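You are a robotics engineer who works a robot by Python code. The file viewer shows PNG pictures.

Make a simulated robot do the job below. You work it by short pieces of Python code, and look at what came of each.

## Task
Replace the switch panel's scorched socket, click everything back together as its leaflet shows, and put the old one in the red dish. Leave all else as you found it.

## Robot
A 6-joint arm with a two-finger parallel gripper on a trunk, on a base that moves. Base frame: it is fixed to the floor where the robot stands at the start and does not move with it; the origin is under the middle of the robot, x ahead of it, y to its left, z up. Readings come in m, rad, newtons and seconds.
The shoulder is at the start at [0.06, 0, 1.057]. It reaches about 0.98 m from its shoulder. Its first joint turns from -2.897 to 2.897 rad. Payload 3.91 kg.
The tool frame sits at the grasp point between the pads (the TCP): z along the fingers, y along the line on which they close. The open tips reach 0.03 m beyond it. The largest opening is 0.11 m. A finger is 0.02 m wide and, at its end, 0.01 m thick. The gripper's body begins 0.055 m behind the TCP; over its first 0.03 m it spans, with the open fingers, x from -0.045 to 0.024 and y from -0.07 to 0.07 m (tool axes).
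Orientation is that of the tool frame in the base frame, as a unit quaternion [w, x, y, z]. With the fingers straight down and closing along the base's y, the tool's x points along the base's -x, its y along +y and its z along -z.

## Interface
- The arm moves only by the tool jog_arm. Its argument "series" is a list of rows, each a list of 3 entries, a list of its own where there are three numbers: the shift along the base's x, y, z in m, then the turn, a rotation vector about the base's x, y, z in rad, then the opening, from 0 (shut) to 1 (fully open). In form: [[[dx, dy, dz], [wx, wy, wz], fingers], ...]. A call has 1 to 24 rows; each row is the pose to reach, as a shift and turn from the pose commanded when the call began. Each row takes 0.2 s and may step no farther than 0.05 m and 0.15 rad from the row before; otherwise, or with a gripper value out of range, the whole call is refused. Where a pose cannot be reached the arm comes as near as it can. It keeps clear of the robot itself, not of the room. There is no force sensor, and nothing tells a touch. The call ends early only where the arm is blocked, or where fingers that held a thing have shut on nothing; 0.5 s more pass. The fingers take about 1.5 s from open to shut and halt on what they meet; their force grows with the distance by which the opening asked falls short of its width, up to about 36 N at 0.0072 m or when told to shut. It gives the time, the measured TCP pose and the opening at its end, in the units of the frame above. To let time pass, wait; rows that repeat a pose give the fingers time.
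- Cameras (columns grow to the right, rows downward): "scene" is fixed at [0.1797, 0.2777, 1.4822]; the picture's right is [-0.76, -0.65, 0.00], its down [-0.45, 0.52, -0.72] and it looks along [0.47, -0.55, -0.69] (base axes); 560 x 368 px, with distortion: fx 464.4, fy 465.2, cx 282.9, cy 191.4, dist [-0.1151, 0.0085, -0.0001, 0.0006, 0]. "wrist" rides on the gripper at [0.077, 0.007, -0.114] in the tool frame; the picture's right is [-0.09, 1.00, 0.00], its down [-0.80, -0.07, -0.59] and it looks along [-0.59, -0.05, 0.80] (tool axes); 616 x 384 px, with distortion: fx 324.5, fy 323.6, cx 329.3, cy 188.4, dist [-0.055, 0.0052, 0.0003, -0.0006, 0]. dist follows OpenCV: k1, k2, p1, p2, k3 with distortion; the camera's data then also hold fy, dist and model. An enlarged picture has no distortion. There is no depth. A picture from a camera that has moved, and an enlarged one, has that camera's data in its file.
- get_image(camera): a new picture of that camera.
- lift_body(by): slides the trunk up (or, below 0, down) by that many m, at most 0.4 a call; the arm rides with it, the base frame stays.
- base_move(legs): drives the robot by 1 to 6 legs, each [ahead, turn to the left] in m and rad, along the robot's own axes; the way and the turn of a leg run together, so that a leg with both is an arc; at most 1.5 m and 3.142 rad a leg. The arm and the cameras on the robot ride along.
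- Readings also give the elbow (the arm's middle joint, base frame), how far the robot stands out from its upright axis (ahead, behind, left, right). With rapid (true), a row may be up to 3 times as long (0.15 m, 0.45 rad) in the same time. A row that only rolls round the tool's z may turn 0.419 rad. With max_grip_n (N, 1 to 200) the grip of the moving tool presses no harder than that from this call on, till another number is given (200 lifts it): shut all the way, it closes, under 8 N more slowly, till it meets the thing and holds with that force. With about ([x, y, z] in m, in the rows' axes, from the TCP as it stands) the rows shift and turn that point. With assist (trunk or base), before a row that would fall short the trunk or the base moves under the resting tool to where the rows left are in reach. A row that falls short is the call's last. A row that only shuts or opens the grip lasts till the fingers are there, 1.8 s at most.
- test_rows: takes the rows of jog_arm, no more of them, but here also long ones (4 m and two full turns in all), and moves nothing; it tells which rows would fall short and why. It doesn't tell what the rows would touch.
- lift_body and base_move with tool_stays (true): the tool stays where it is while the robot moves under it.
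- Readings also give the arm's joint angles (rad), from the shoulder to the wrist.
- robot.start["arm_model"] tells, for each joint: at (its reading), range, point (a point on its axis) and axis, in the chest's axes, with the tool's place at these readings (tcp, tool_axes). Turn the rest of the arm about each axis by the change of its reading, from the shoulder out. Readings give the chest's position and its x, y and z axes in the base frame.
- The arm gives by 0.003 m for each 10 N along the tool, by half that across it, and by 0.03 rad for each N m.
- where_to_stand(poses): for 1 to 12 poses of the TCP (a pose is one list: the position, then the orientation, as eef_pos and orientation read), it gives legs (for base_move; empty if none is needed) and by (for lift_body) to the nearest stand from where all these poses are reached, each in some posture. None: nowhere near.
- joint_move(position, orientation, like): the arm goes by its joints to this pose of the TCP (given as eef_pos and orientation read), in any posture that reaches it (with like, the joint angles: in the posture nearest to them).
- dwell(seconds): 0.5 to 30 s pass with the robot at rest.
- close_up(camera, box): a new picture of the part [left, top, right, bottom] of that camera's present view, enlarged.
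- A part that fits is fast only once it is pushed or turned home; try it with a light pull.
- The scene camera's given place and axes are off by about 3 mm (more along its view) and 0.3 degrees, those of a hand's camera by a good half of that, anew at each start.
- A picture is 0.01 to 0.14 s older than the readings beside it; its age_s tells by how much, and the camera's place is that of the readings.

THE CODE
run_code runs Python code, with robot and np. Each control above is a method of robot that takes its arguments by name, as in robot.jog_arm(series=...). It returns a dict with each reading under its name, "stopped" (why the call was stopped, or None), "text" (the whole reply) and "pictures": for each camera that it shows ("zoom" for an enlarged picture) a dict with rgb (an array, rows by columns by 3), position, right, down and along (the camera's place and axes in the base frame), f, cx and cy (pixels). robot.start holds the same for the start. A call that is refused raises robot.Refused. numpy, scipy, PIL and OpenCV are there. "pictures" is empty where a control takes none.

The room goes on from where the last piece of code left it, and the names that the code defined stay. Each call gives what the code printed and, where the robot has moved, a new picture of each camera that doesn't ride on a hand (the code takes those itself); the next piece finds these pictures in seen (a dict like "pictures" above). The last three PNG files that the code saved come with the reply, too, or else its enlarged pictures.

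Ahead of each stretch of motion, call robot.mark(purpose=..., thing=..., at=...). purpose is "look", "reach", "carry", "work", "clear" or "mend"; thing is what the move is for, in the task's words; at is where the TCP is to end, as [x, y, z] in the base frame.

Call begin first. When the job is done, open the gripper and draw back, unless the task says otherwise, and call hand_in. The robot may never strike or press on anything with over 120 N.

Request:
begin()

```text
The code runs in /workdir/runs/start0.
time: 0.0
eef_pos: [0.3268, -0.3484, 1.0031]
orientation: [0.0, 0.0, 1.0, 0.0]
opening: 0.1101
joint angles: [0.916, 0.267, 0.0, 2.051, 0.0, 0.822, -0.916]
elbow: [0.1491, -0.1131, 1.4319]
trunk travel left (down, up): [-0.482, 0.128]
robot x, y, heading: [-0.0034, 0.0008, -0.002]
stands out: [0.385, 0.26, 0.263, 0.418]
chest position: [0.0004, 0.001, 1.0554]
chest axes: [[1.0, 0.0, -0.0001], [0.0, 1.0, 0.0], [0.0001, 0.0, 1.0]]
at 0 s; pictures: scene
```

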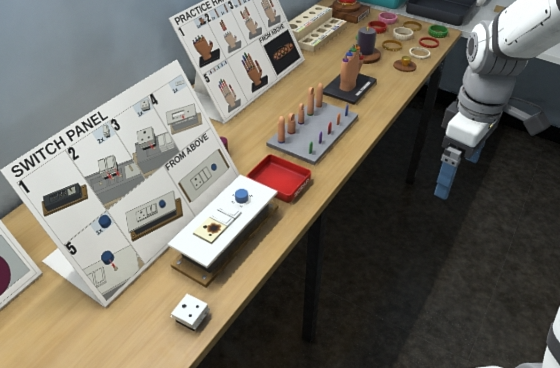

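```python
from PIL import Image
print(robot.start.keys())
print(robot.start['arm_model'])
def save(p,name,scale=1):
    im=Image.fromarray(p['rgb'] if isinstance(p,dict) else p)
    if scale!=1: im=im.resize((int(im.width*scale),int(im.height*scale)),Image.LANCZOS)
    im.save(name)
r=robot.close_up(camera='scene',box=[0,50,250,310]); z=r['pictures']['zoom']; print(r['text']); print(z['rgb'].shape); save(z,'a.png')
r=robot.close_up(camera='scene',box=[150,150,330,340]); z=r['pictures']['zoom']; save(z,'b.png')
r=robot.get_image(camera='wrist'); print(r['text']); save(r['pictures']['wrist'],'c.png')
```

```text
dict_keys(['stopped', 'text', 'time', 'eef_pos', 'orientation', 'opening', 'joint angles', 'elbow', 'trunk travel left (down, up)', 'robot x, y, heading', 'stands out', 'chest position', 'chest axes', 'pictures', 'arm_model'])
{'at': [0.91647, 0.26756, 0.0, 2.05111, 0.0, 0.82292, -0.91647], 'range': [[-2.86234, 2.86234], [-1.46608, 2.05949], [0.0, 0.0], [0.03491, 2.56563], [-2.86234, 2.86234], [-2.00713, 2.00713], [-3.00197, 3.00197]], 'point': [[0.06, 0.0, -0.1598], [0.0599, 0.0, 0.0002], [0.0792, -0.0252, 0.1159], [0.1465, -0.1128, 0.3759], [0.2149, -0.2021, 0.3231], [0.3272, -0.3484, 0.152], [0.3272, -0.3484, 0.082]], 'axis': [[0.0001, 0.0, -1.0], [0.7934, 0.6086, 0.0], [0.0, 0.0, 0.0], [0.7934, 0.6086, 0.0], [0.4463, -0.5817, -0.68], [0.7934, 0.6087, 0.0], [0.0, -0.0001, -1.0]], 'slides': [False, False, False, False, False, False, False], 'tcp': [0.3272, -0.3484, -0.053], 'tool_axes': [[-1.0, -0.0001, 0.0], [-0.0001, 1.0, -0.0001], [0.0, -0.0001, -1.0]]}
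1.34 times; it has an f, cx and cy of its own
(369, 560, 3)
taken
at 0 s; pictures: a.png, b.png, c.png
```

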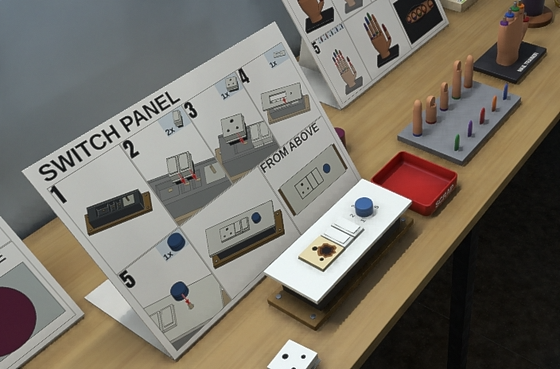

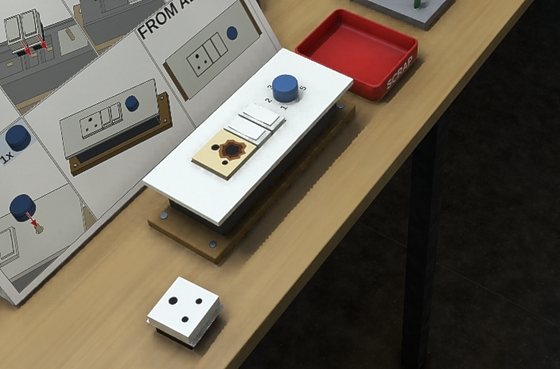

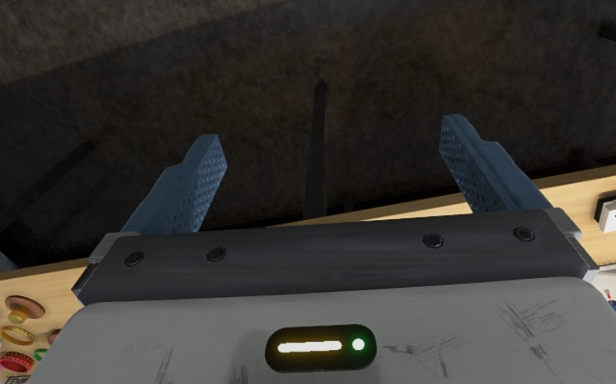

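```python
def zoom(box,name,cam='scene',scale=2):
    r=robot.close_up(camera=cam,box=box); z=r['pictures']['zoom']; save(z,name,scale); print(r['text']); return z
z=zoom([10,150,110,225],'a.png')
z=zoom([65,115,175,195],'b.png')
z=zoom([120,70,220,150],'c.png')
```

```text
4.71 times; it has an f, cx and cy of its own
4.48 times; it has an f, cx and cy of its own
4.46 times; it has an f, cx and cy of its own
at 0 s; pictures: a.png, b.png, c.png
```

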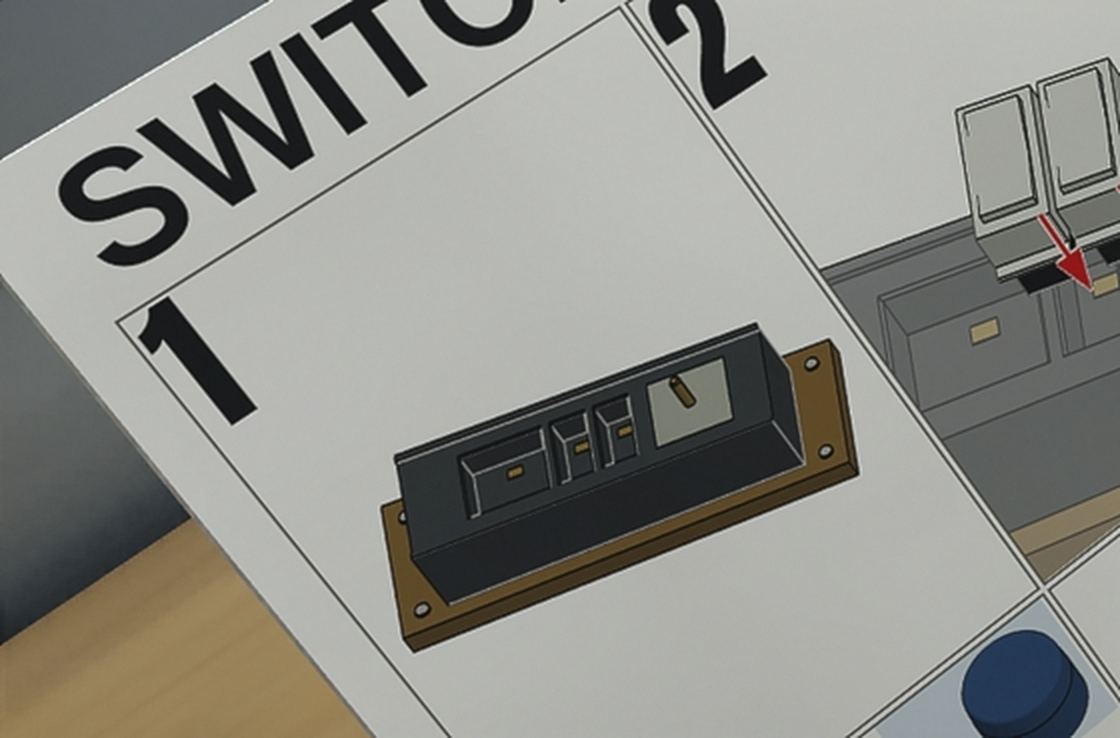

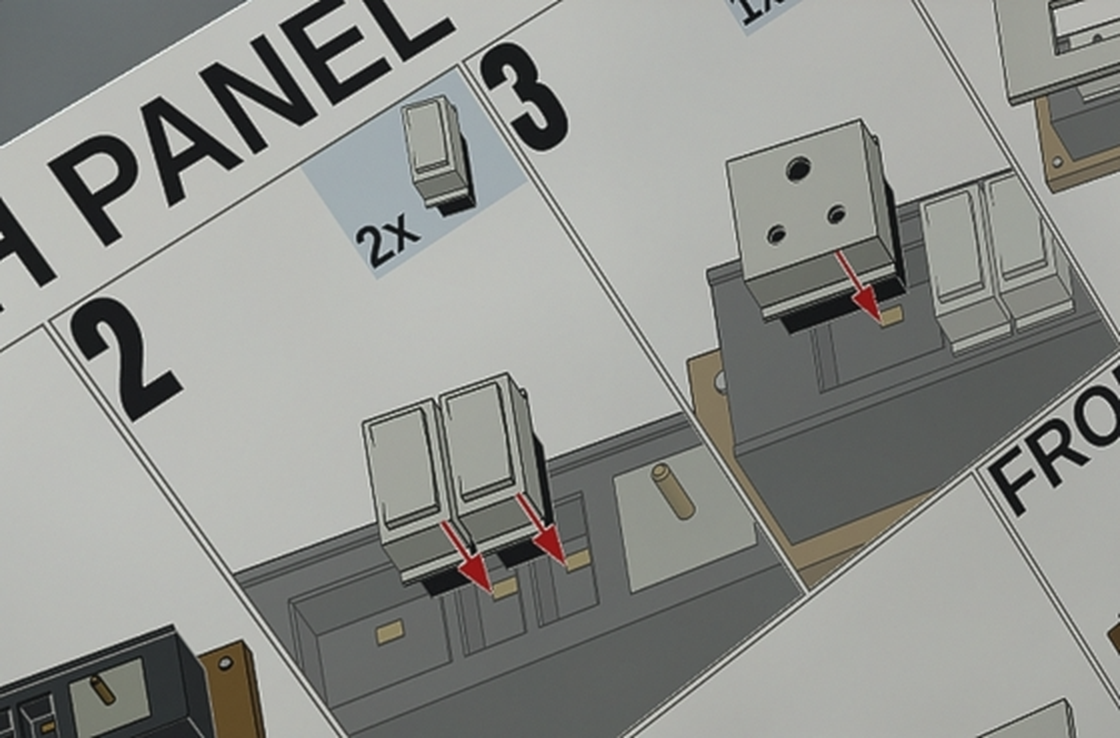

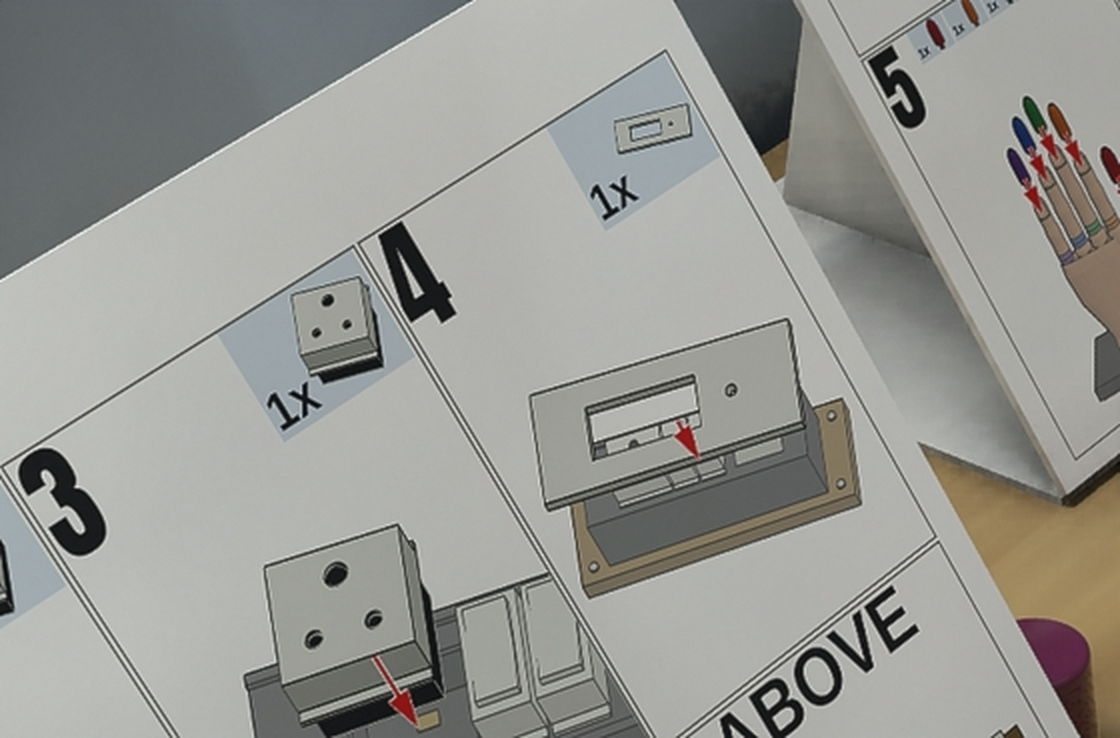

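```python
z=zoom([55,210,155,300],'a.png')
z=zoom([110,180,200,250],'b.png')
z=zoom([160,130,245,205],'c.png')
```

```text
3.94 times; it has an f, cx and cy of its own
5.18 times; it has an f, cx and cy of its own
4.88 times; it has an f, cx and cy of its own
at 0 s; pictures: a.png, b.png, c.png
```

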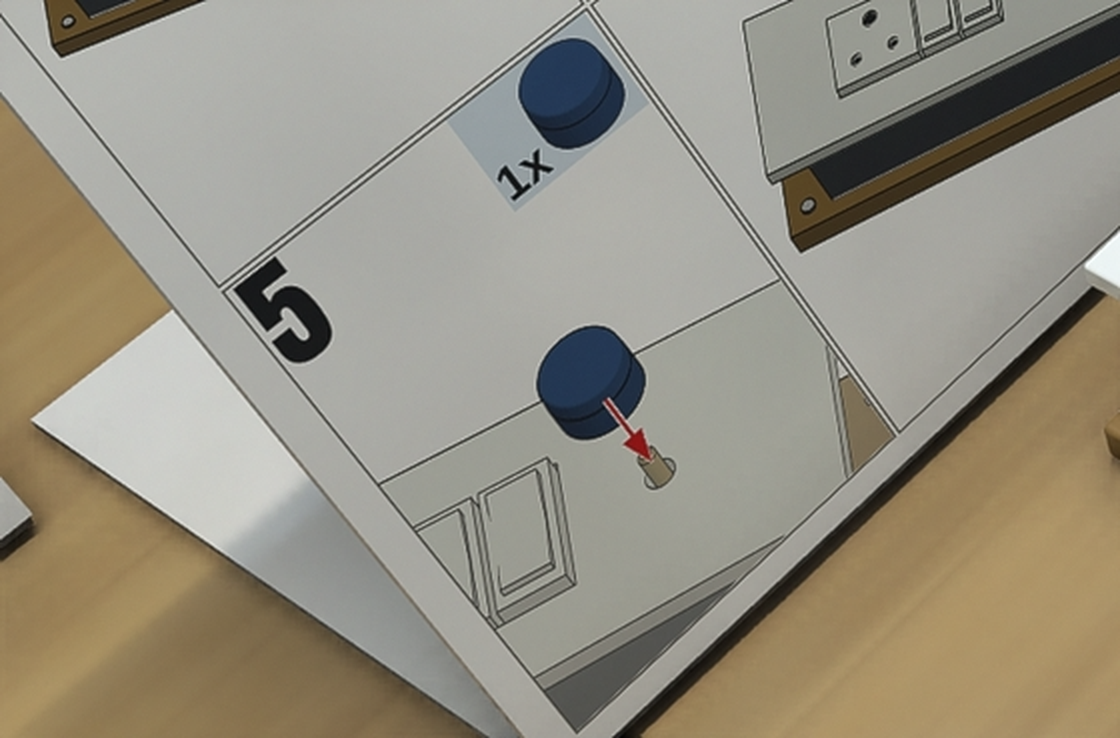

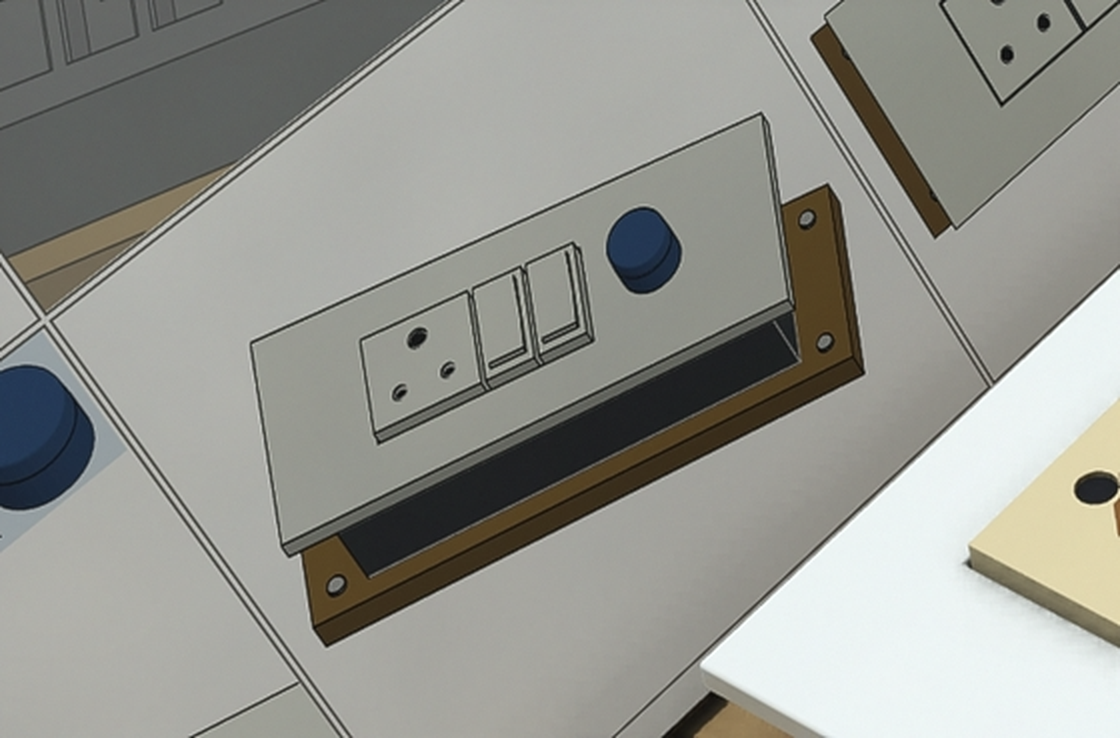

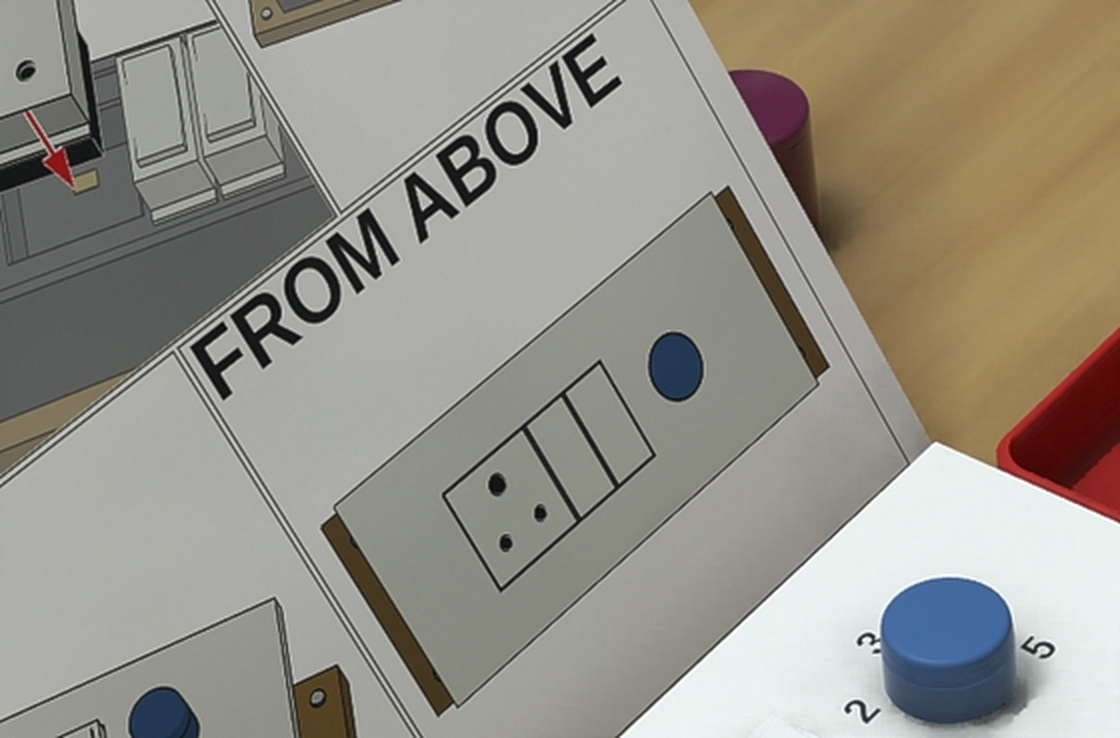

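```python
z1=zoom([160,205,255,290],'a.png')
z2=zoom([205,165,295,235],'b.png')
z3=zoom([150,285,235,340],'c.png')
print({k:v for k,v in z1.items() if k!='rgb'})
```

```text
4.28 times; it has an f, cx and cy of its own
5.26 times; it has an f, cx and cy of its own
6.38 times; it has an f, cx and cy of its own
{'position': array([0.1797, 0.2777, 1.4822]), 'right': array([-0.7563, -0.6542,  0.    ]), 'down': array([-0.4517,  0.5222, -0.7234]), 'along': array([ 0.4733, -0.5471, -0.6905]), 'f': 1988.0, 'cx': 606.6, 'cy': -58.3, 'age_s': 0.042}
at 0 s; pictures: a.png, b.png, c.png
```

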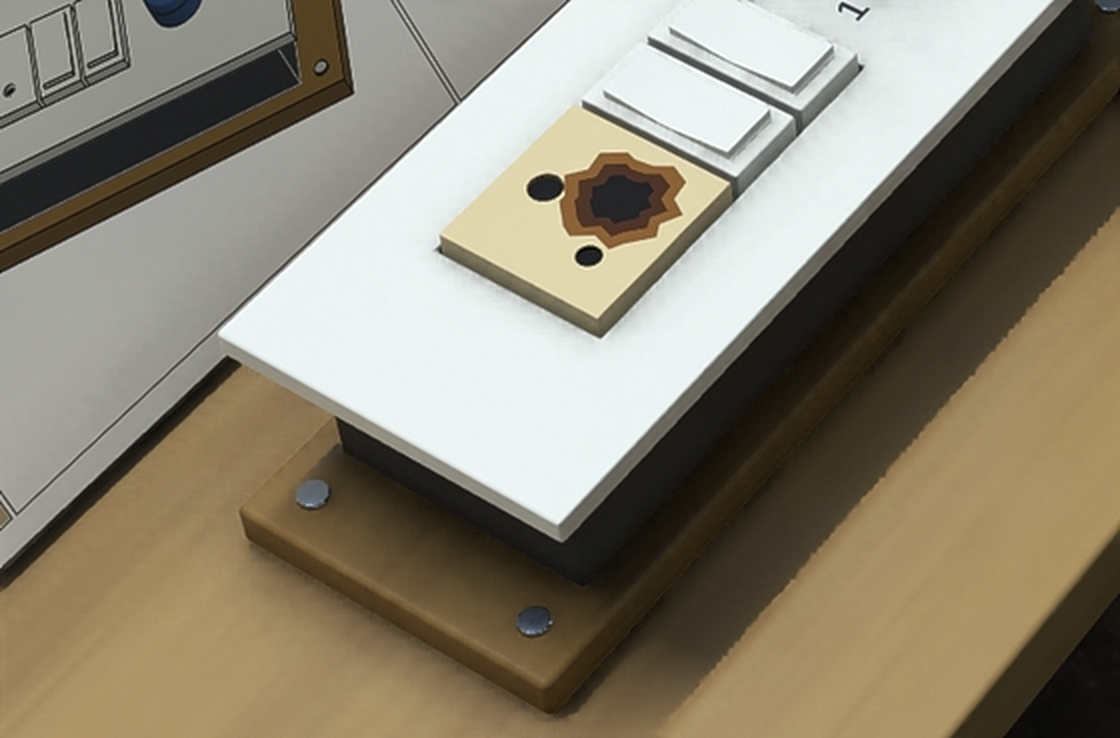

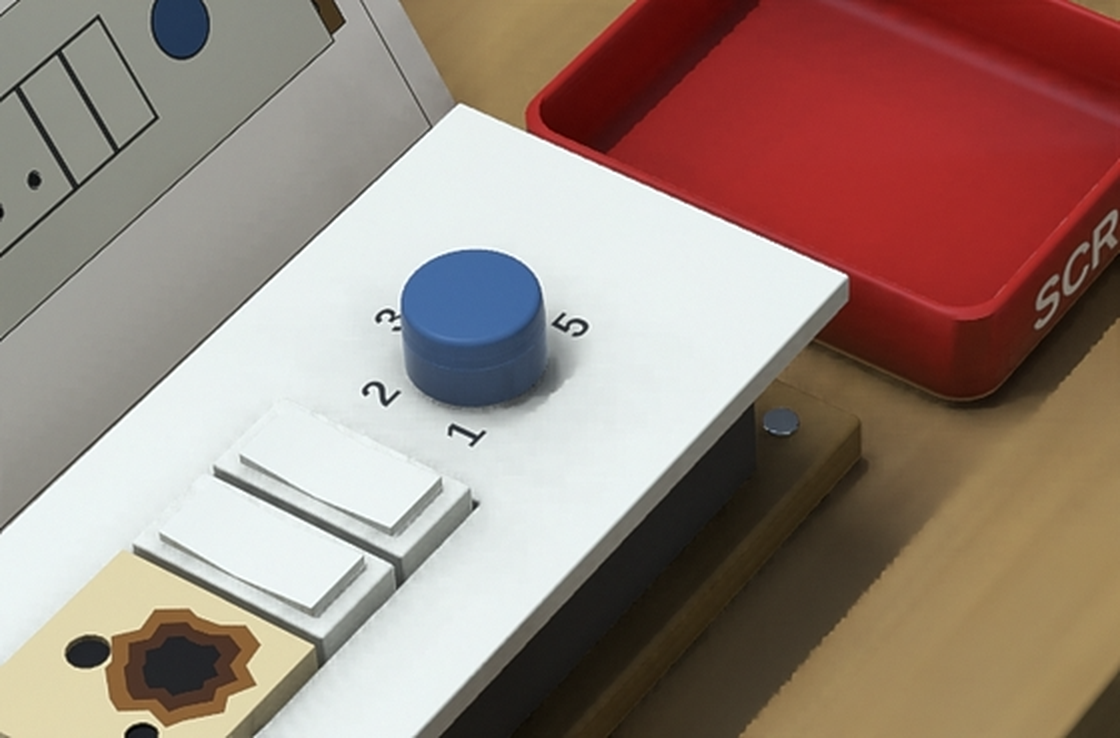

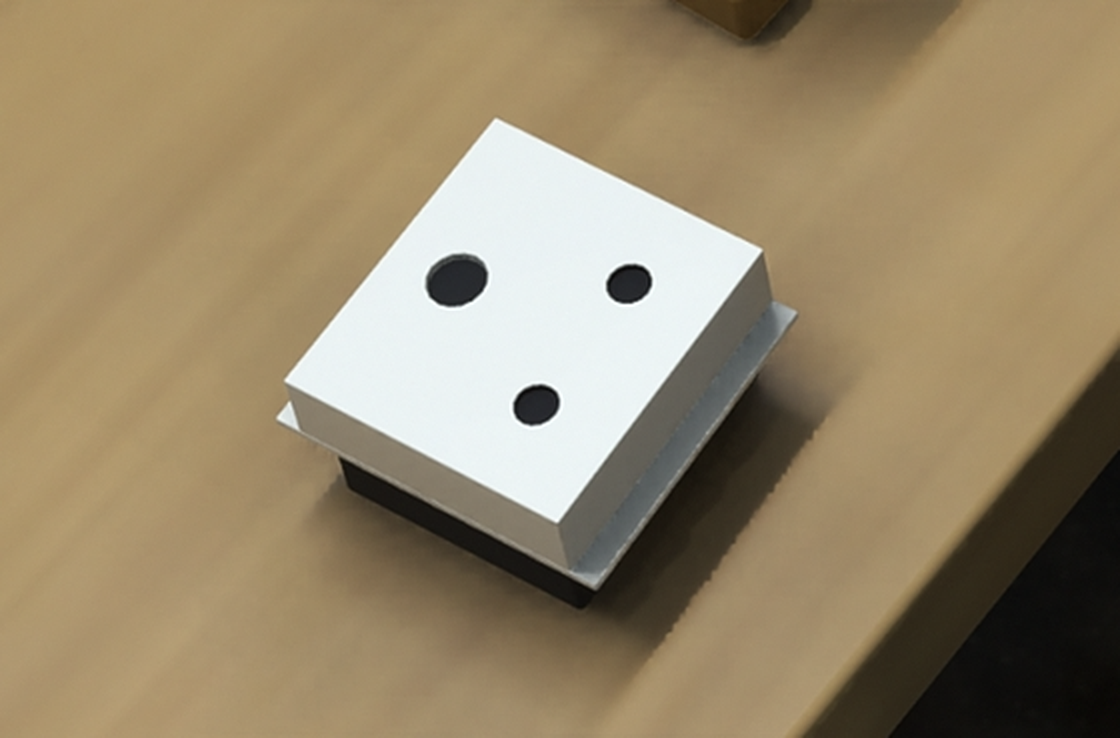

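```python
import cv2
from scipy.spatial.transform import Rotation as Rot
np.set_printoptions(precision=4,suppress=True)
w1=zoom([530,170,616,300],'a.png','wrist')
w2=zoom([0,270,110,384],'b.png','wrist')
z4=zoom([345,0,465,80],'c.png')
for w in (w1,w2,z4): print({k:v for k,v in w.items() if k!='rgb'})
r=robot.get_image(camera='wrist');print({k:v for k,v in r['pictures']['wrist'].items() if k!='rgb'})
S0=robot.get_image(camera='scene')['pictures']['scene'];print({k:v for k,v in S0.items() if k!='rgb'})
```

```text
2.81 times; it has an f, cx and cy of its own
3.02 times; it has an f, cx and cy of its own
4.26 times; it has an f, cx and cy of its own
{'position': array([ 0.2498, -0.3412,  1.1171]), 'right': array([ 0.0881,  0.9961, -0.0009]), 'down': array([ 0.802 , -0.0704,  0.5931]), 'along': array([ 0.5908, -0.053 , -0.805 ]), 'f': 910.5, 'cx': -389.1, 'cy': 54.4, 'age_s': 0.019}
{'position': array([ 0.2498, -0.3412,  1.1171]), 'right': array([ 0.0881,  0.9961, -0.0009]), 'down': array([ 0.802 , -0.0704,  0.5931]), 'along': array([ 0.5908, -0.053 , -0.805 ]), 'f': 979.8, 'cx': 1081.4, 'cy': -254.1, 'age_s': 0.019}
{'position': array([0.1797, 0.2777, 1.4822]), 'right': array([-0.7563, -0.6542,  0.    ]), 'down': array([-0.4517,  0.5222, -0.7234]), 'along': array([ 0.4733, -0.5471, -0.6905]), 'f': 1979.9, 'cx': -257.0, 'cy': 847.2, 'age_s': 0.042}
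{'position': array([ 0.2498, -0.3412,  1.1171]), 'right': array([ 0.0881,  0.9961, -0.0009]), 'down': array([ 0.802 , -0.0704,  0.5931]), 'along': array([ 0.5908, -0.053 , -0.805 ]), 'f': 324.5, 'cx': 329.3, 'cy': 188.4, 'fy': 323.6, 'dist': array([-0.055 ,  0.0052,  0.0003, -0.0006,  0.    ]), 'model': 'radial', 'age_s': 0.019}
{'position': array([0.1797, 0.2777, 1.4822]), 'right': array([-0.7563, -0.6542,  0.    ]), 'down': array([-0.4517,  0.5222, -0.7234]), 'along': array([ 0.4733, -0.5471, -0.6905]), 'f': 464.4, 'cx': 282.9, 'cy': 191.4, 'fy': 465.2, 'dist': array([-0.1151,  0.0085, -0.0001,  0.0006,  0.    ]), 'model': 'radial', 'age_s': 0.042}
at 0 s; pictures: a.png, b.png, c.png
```

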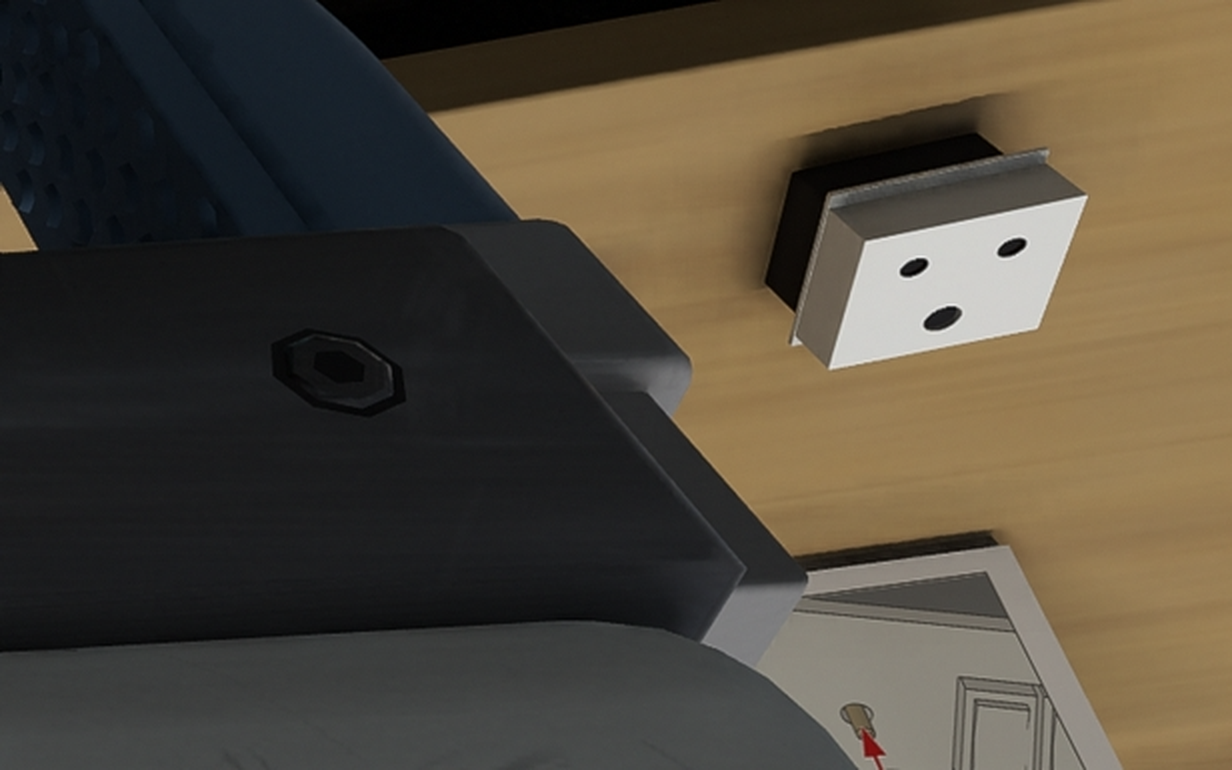

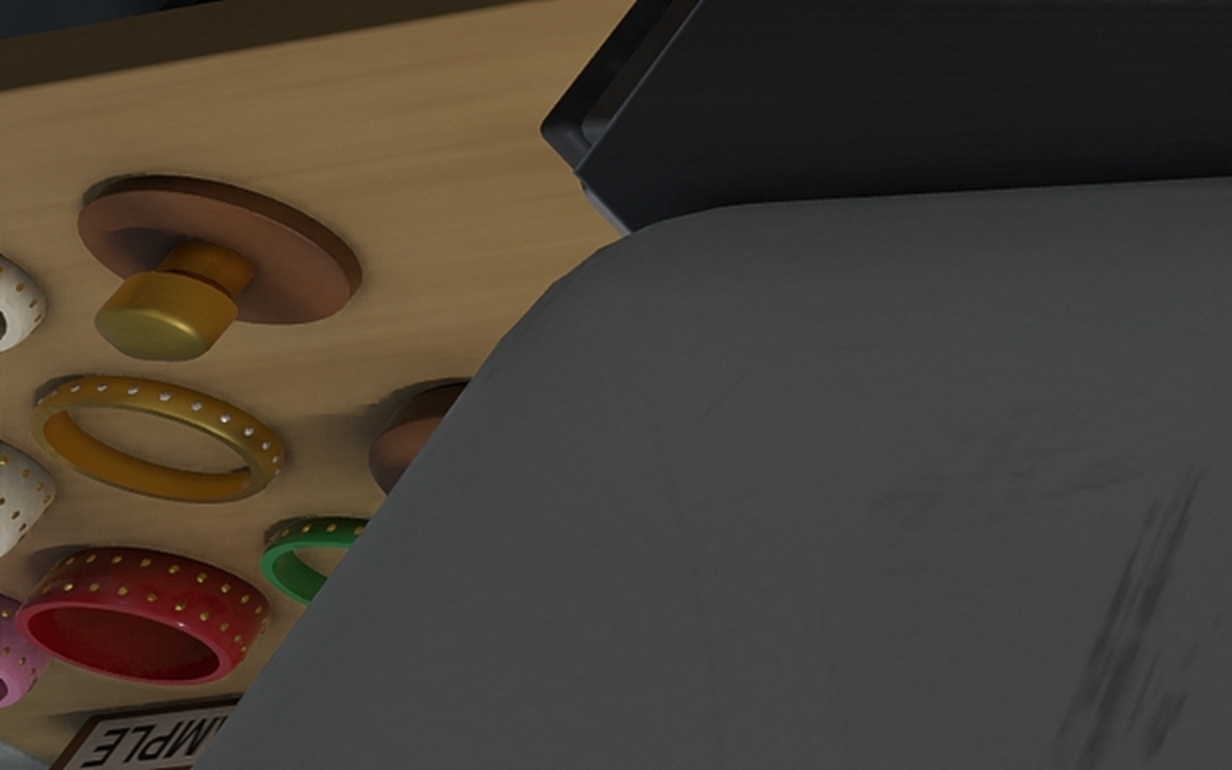

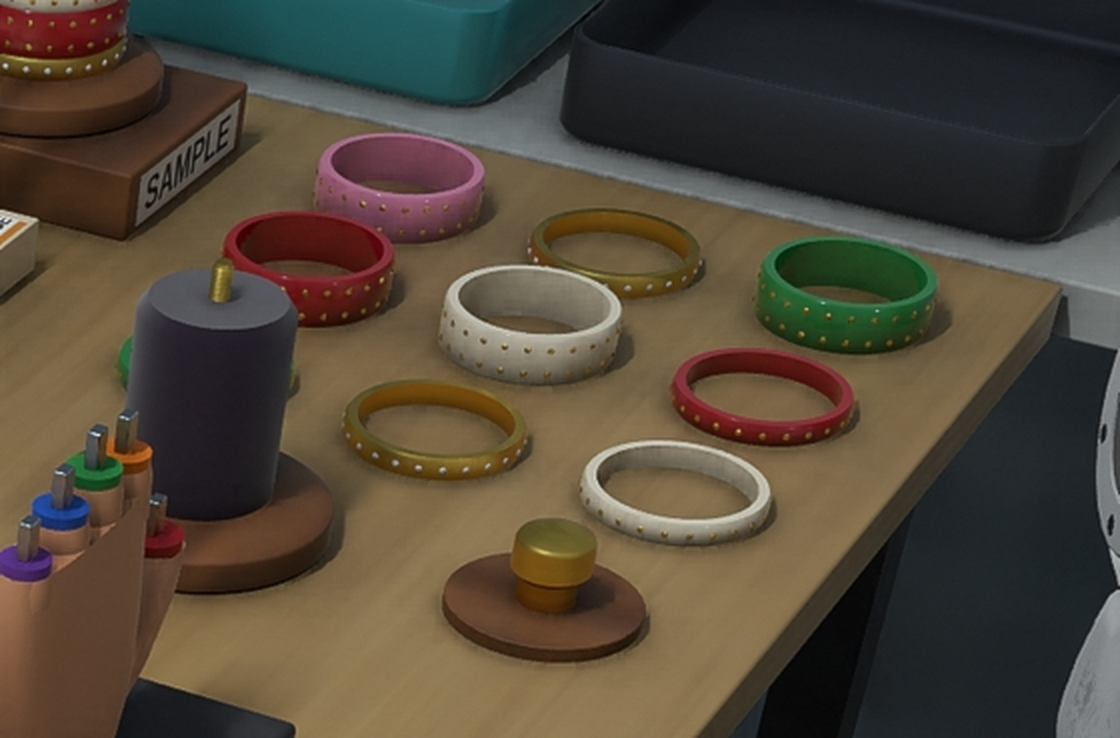

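```python
def ray(p,uv,s=2):
    u=(uv[0]+0.5)/s-0.5; v=(uv[1]+0.5)/s-0.5
    if 'dist' in p:
        K=np.array([[p['f'],0,p['cx']],[0,p['fy'],p['cy']],[0,0,1]])
        x,y=cv2.undistortPoints(np.array([[[u,v]]],float),K,np.array(p['dist']))[0,0]
    else:
        x=(u-p['cx'])/p['f']; y=(v-p['cy'])/p['f']
    d=np.array(p['along'])+x*np.array(p['right'])+y*np.array(p['down'])
    return np.array(p['position']),d/np.linalg.norm(d)
def tri(*rs):
    A=np.zeros((3,3));b=np.zeros(3)
    for o,d in rs:
        M=np.eye(3)-np.outer(d,d);A+=M;b+=M@o
    X=np.linalg.solve(A,b)
    return X,max(np.linalg.norm(np.cross(X-o,d)) for o,d in rs)
def onz(p,uv,z,s=2):
    o,d=ray(p,uv,s); return o+d*(z-o[2])/d[2]
def proj(p,X,s=2):
    q=np.array(X)-np.array(p['position']); zz=q@np.array(p['along'])
    x=q@np.array(p['right'])/zz;y=q@np.array(p['down'])/zz
    fy=p['f']
    if 'dist' in p:
        k1,k2,p1,p2,k3=p['dist'];r2=x*x+y*y;k=1+k1*r2+k2*r2*r2
        x,y=x*k+2*p1*x*y+p2*(r2+2*x*x),y*k+p1*(r2+2*y*y)+2*p2*x*y; fy=p['fy']
    return np.array([(p['f']*x+p['cx']+0.5)*s-0.5,(fy*y+p['cy']+0.5)*s-0.5])
pairs={'+x-y':((496,118),(830,369)),'-x-y':((763,250),(864,241)),'-x+y':((558,522),(1087,196)),'+x+y':((285,381),(1038,329)),'big':((457,280),(942,318)),'h-y':((629,284),(913,267)),'h+y':((536,405),(1012,247)),
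'fl-x+y':((597,586),(1049,153)),'fl-x-y':((798,313),(832,196)),'bot-x+y':((584,609),(976,133))}
for k,(a,b) in pairs.items(): print(k,*tri(ray(z3,a),ray(w1,b)))
print(tri(ray(z4,(553,540)),ray(w2,(153,333))))
```

```text
+x-y [0.6139 0.0369 0.7836] 0.0014751335844981081
-x-y [0.5704 0.0268 0.7833] 0.0015029149882343574
-x+y [0.5599 0.0724 0.7839] 0.0014633814814314923
+x+y [0.6036 0.0823 0.7838] 0.0013164327603619966
big [0.5982 0.0572 0.7835] 0.0014922062569484055
h-y [0.5801 0.0423 0.7834] 0.0015384209003612966
h+y [0.5753 0.0628 0.7837] 0.0015795363372084438
fl-x+y [0.556  0.0714 0.7716] 0.0010715717437411723
fl-x-y [0.5662 0.026  0.7711] 0.0014730201832230145
bot-x+y [0.563  0.0702 0.755 ] 0.0015313700449933057
(array([ 0.7769, -1.0283,  0.7712]), np.float64(0.0037608747280760044))
at 0 s; pictures: none, as the robot has not moved
```

```python
ZT=0.755
def height(p,base,uv):
    o,d=ray(p,uv); t=((base[:2]-o[:2])@d[:2])/(d[:2]@d[:2]); return o+t*d
b0=onz(z1,(552,713),ZT); print('board corner',b0, height(z1,b0,(550,685)))
b1=onz(z1,(245,538),ZT); print('board corner',b1, height(z1,b1,(240,511)))
b2=onz(z2,(862,457),ZT); print('board corner',b2, height(z2,b2,(862,420)))
for zz in (0.766,):
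    print('box',onz(z1,(585,585),zz),onz(z1,(343,450),zz),onz(z2,(756,475),zz))
    print('screws',onz(z1,(313,492),zz+.001),onz(z1,(535,619),zz+.001),onz(z2,(781,421),zz+.001))
for zz in (0.80,0.805,0.81,0.815):
    c=[onz(z1,(219,333),zz),onz(z1,(560,526),zz),onz(z2,(849,277),zz),onz(z2,(460,103),zz)]
    print(zz,np.array(c)[:,:2].tolist(),'ctr',np.mean(c,0),[np.linalg.norm(c[i]-c[i-1]).round(4) for i in range(4)])
print('board ctr',(b1+b2)/2)
z5=zoom([225,135,345,225],'a.png')
z6=zoom([0,200,260,368],'b.png')
z7=zoom([200,60,400,240],'c.png')
```

```text
board corner [ 0.6162 -0.007   0.755 ] [ 0.6158 -0.0076  0.7651]
board corner [0.7036 0.0066 0.755 ] [0.7034 0.0061 0.7647]
board corner [ 0.6503 -0.2516  0.755 ] [ 0.6503 -0.2517  0.7659]
box [ 0.629  -0.0301  0.766 ] [ 0.6983 -0.0197  0.766 ] [ 0.6562 -0.2256  0.766 ]
screws [ 0.6935 -0.0071  0.767 ] [ 0.6299 -0.0163  0.767 ] [ 0.662  -0.2397  0.767 ]
0.8 [[0.7199114883888449, -0.008932413451145094], [0.6230763363530255, -0.022457003437783174], [0.6567163185290747, -0.25534699314161063], [0.7536251869243293, -0.24162076884691724]] ctr [ 0.6883 -0.1321  0.8   ] [np.float64(0.2351), np.float64(0.0978), np.float64(0.2353), np.float64(0.0979)]
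0.805 [[0.7159521547008586, -0.006831618864138744], [0.6198267296661812, -0.020257084034105532], [0.6532201567104801, -0.2514401696797109], [0.7494187578205157, -0.23781454802569973]] ctr [ 0.6846 -0.1291  0.805 ] [np.float64(0.2334), np.float64(0.0971), np.float64(0.2336), np.float64(0.0972)]
0.81 [[0.7119928210128724, -0.0047308242771323394], [0.6165771229793371, -0.018057164630427835], [0.6497239948918851, -0.24753334621781103], [0.7452123287167021, -0.23400832720448222]] ctr [ 0.6809 -0.1261  0.81  ] [np.float64(0.2317), np.float64(0.0963), np.float64(0.2319), np.float64(0.0964)]
0.815 [[0.7080334873248861, -0.002630029690126101], [0.6133275162924929, -0.01585724522675014], [0.6462278330732905, -0.2436265227559113], [0.7410058996128885, -0.23020210638326483]] ctr [ 0.6771 -0.1231  0.815 ] [np.float64(0.2299), np.float64(0.0956), np.float64(0.2301), np.float64(0.0957)]
board ctr [ 0.677  -0.1225  0.755 ]
4.10 times; it has an f, cx and cy of its own
2.00 times; it has an f, cx and cy of its own
2.02 times; it has an f, cx and cy of its own
at 0 s; pictures: a.png, b.png, c.png
```

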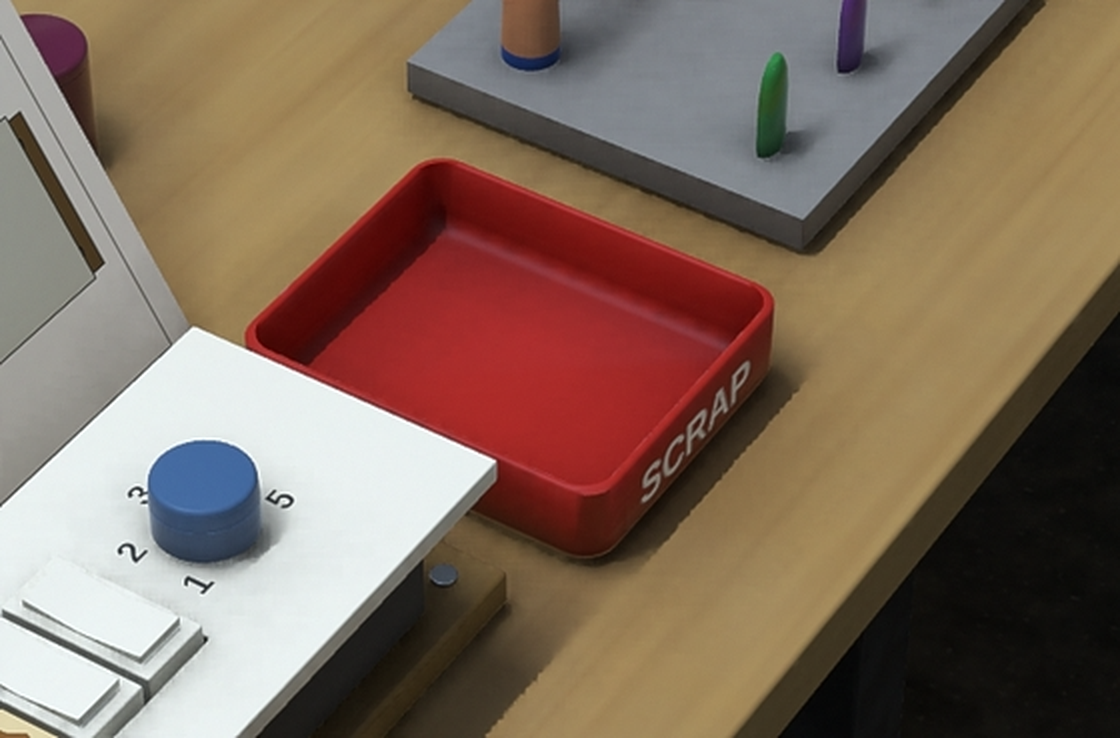

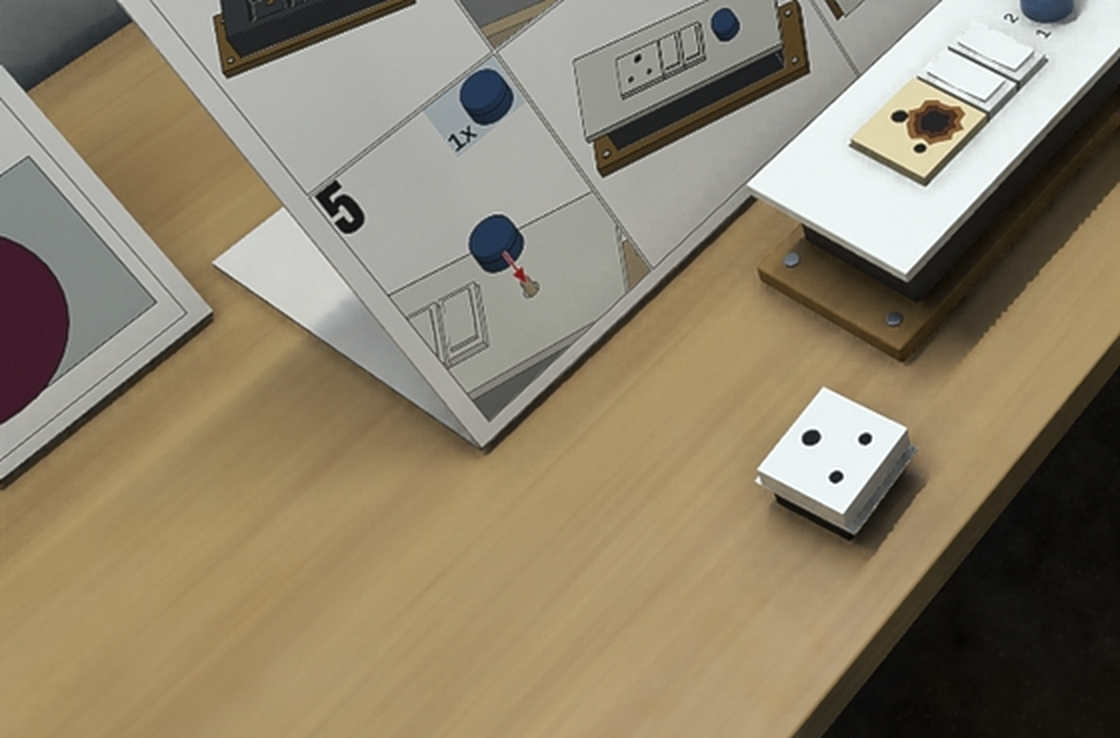

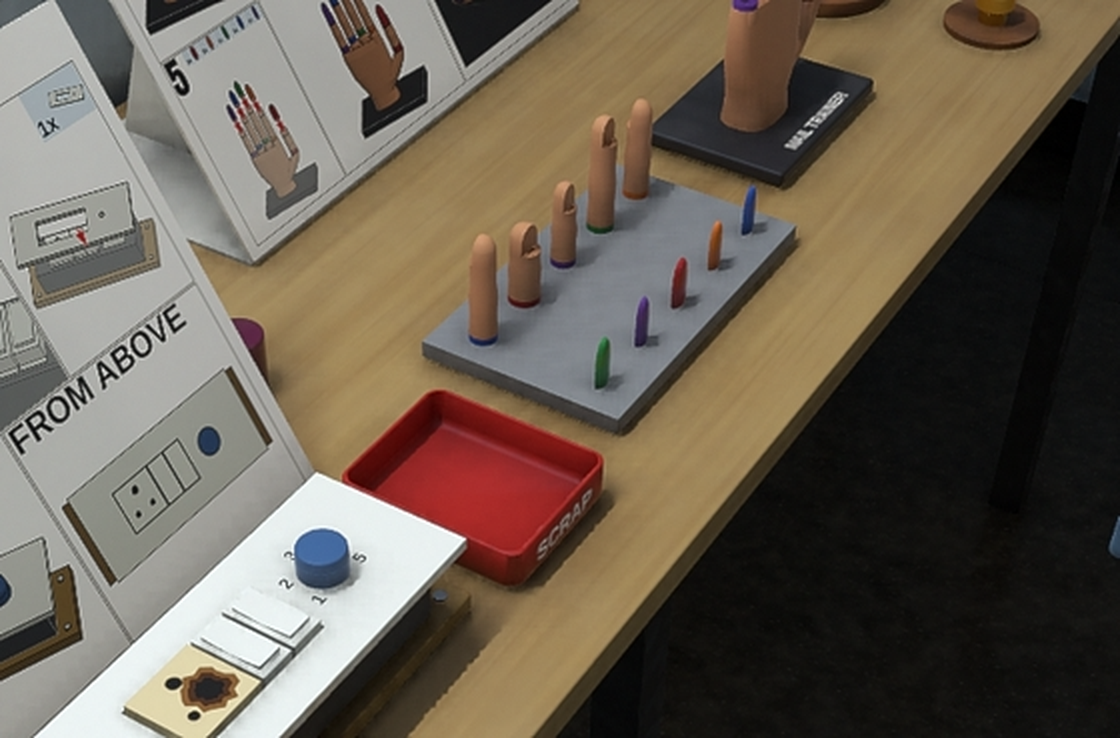

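```python
ZP=0.8155
c0=onz(z1,(560,526),ZP); print('plate thick',height(z1,c0,(563,543)))
c0=onz(z2,(849,277),ZP); print('plate thick',height(z2,c0,(849,299)))
s0=onz(z1,(601,338),ZP); print('socket',s0,height(z1,s0,(599,318)))
for uv in [(441,235),(599,318),(733,183),(582,106)]: print(onz(z1,uv,0.822))
for zz in (0.83,0.835,0.84): print('knob top',onz(z2,(472,298),zz),np.linalg.norm(onz(z2,(401,303),zz)-onz(z2,(544,293),zz)))
print('knob base front',onz(z2,(480,406),ZP))
print('leaflet base',onz(z6,(486,453),ZT),onz(z6,(750,203),ZT))
print('left card',onz(z6,(213,320),ZT),onz(z6,(3,487),ZT))
print('table edge',onz(z6,(790,737),ZT),onz(z6,(1119,335),ZT),onz(z5,(710,737),ZT),onz(z5,(1119,275),ZT))
print('view corner',onz(z6,(0,737),ZT),onz(z6,(400,737),ZT))
d0=onz(z5,(590,558),ZT); print('dish',d0,height(z5,d0,(592,494)))
for uv in [(592,494),(775,297),(440,158),(245,338)]: print(onz(z5,uv,0.784))
print('tray',onz(z5,(803,250),ZT),onz(z5,(408,95),ZT))
# leaflet top corners
A=onz(z6,(486,453),ZT);B=onz(z6,(750,203),ZT);e=(B-A)/np.linalg.norm(B-A);print(e)
o,d=ray(S0,(0,168),1); t=((A-o)@e)/(d@e); TL=o+t*d; print('top left',TL)
o,d=ray(S0,(177,60),1); print('top right',o+d*(TL[2]-o[2])/d[2])
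```

```text
plate thick [ 0.613  -0.0156  0.8097]
plate thick [ 0.6459 -0.2432  0.8095]
socket [ 0.6439 -0.0557  0.8155] [ 0.6437 -0.0559  0.8221]
[ 0.6876 -0.0495  0.822 ]
[ 0.6438 -0.056   0.822 ]
[ 0.6501 -0.1023  0.822 ]
[ 0.693  -0.0962  0.822 ]
knob top [ 0.6868 -0.18    0.83  ] 0.02751323003840109
knob top [ 0.6829 -0.1765  0.835 ] 0.027302303711826383
knob top [ 0.679 -0.173  0.84 ] 0.027091377385251674
knob base front [ 0.6758 -0.1698  0.8155]
leaflet base [0.721  0.1477 0.755 ] [ 0.7451 -0.021   0.755 ]
left card [0.8816 0.1913 0.755 ] [0.867  0.2965 0.755 ]
table edge [0.5183 0.1422 0.755 ] [ 0.5504 -0.0838  0.755 ] [ 0.5789 -0.2494  0.755 ] [ 0.6031 -0.4687  0.755 ]
view corner [0.7553 0.3472 0.755 ] [0.6353 0.2434 0.755 ]
dish [ 0.6444 -0.2788  0.755 ] [ 0.6441 -0.279   0.7791]
[ 0.6409 -0.2751  0.784 ]
[ 0.6533 -0.3685  0.784 ]
[ 0.7649 -0.353   0.784 ]
[ 0.753  -0.2596  0.784 ]
tray [ 0.6798 -0.4172  0.755 ] [ 0.8172 -0.3956  0.755 ]
[ 0.1413 -0.99    0.    ]
top left [0.8656 0.1683 1.0259]
top right [ 0.915  -0.2376  1.0259]
at 0 s; pictures: none, as the robot has not moved
```

```python
zf=zoom([415,140,485,205],'a.png')
wf=zoom([140,100,520,260],'b.png','wrist')
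z8=zoom([0,300,300,368],'c.png')
print(onz(z8,(0,737),ZT),onz(z8,(500,737),ZT))
R0=Rot.from_quat([0,1,0,0])
cmd={'p':np.array(robot.start['eef_pos'],float),'yaw':0.0,'g':1.0}
YAW=np.radians(8.2)
U=np.array([np.cos(YAW),np.sin(YAW),0]);V=np.array([-np.sin(YAW),np.cos(YAW),0]);Z=np.array([0,0,1.])
C=np.array([0.677,-0.123,0])
GY=YAW+np.pi/2
rows=[[list(np.array(p)-cmd['p']),[0,0,GY],0.5] for p in ([0.683,-0.1765,0.93],[0.683,-0.1765,0.85],[0.625,0.235,0.9],[0.625,0.235,0.785],[0.705,-0.317,0.9],[0.705,-0.317,0.8])]
print(robot.test_rows(series=rows)['text'])
```

```text
5.56 times; it has an f, cx and cy of its own
1.58 times; it has an f, cx and cy of its own
1.75 times; it has an f, cx and cy of its own
[0.7313 0.3578 0.755 ] [0.5637 0.2129 0.755 ]
every row is in reach
at 0 s; pictures: scene, a.png, b.png, c.png
```

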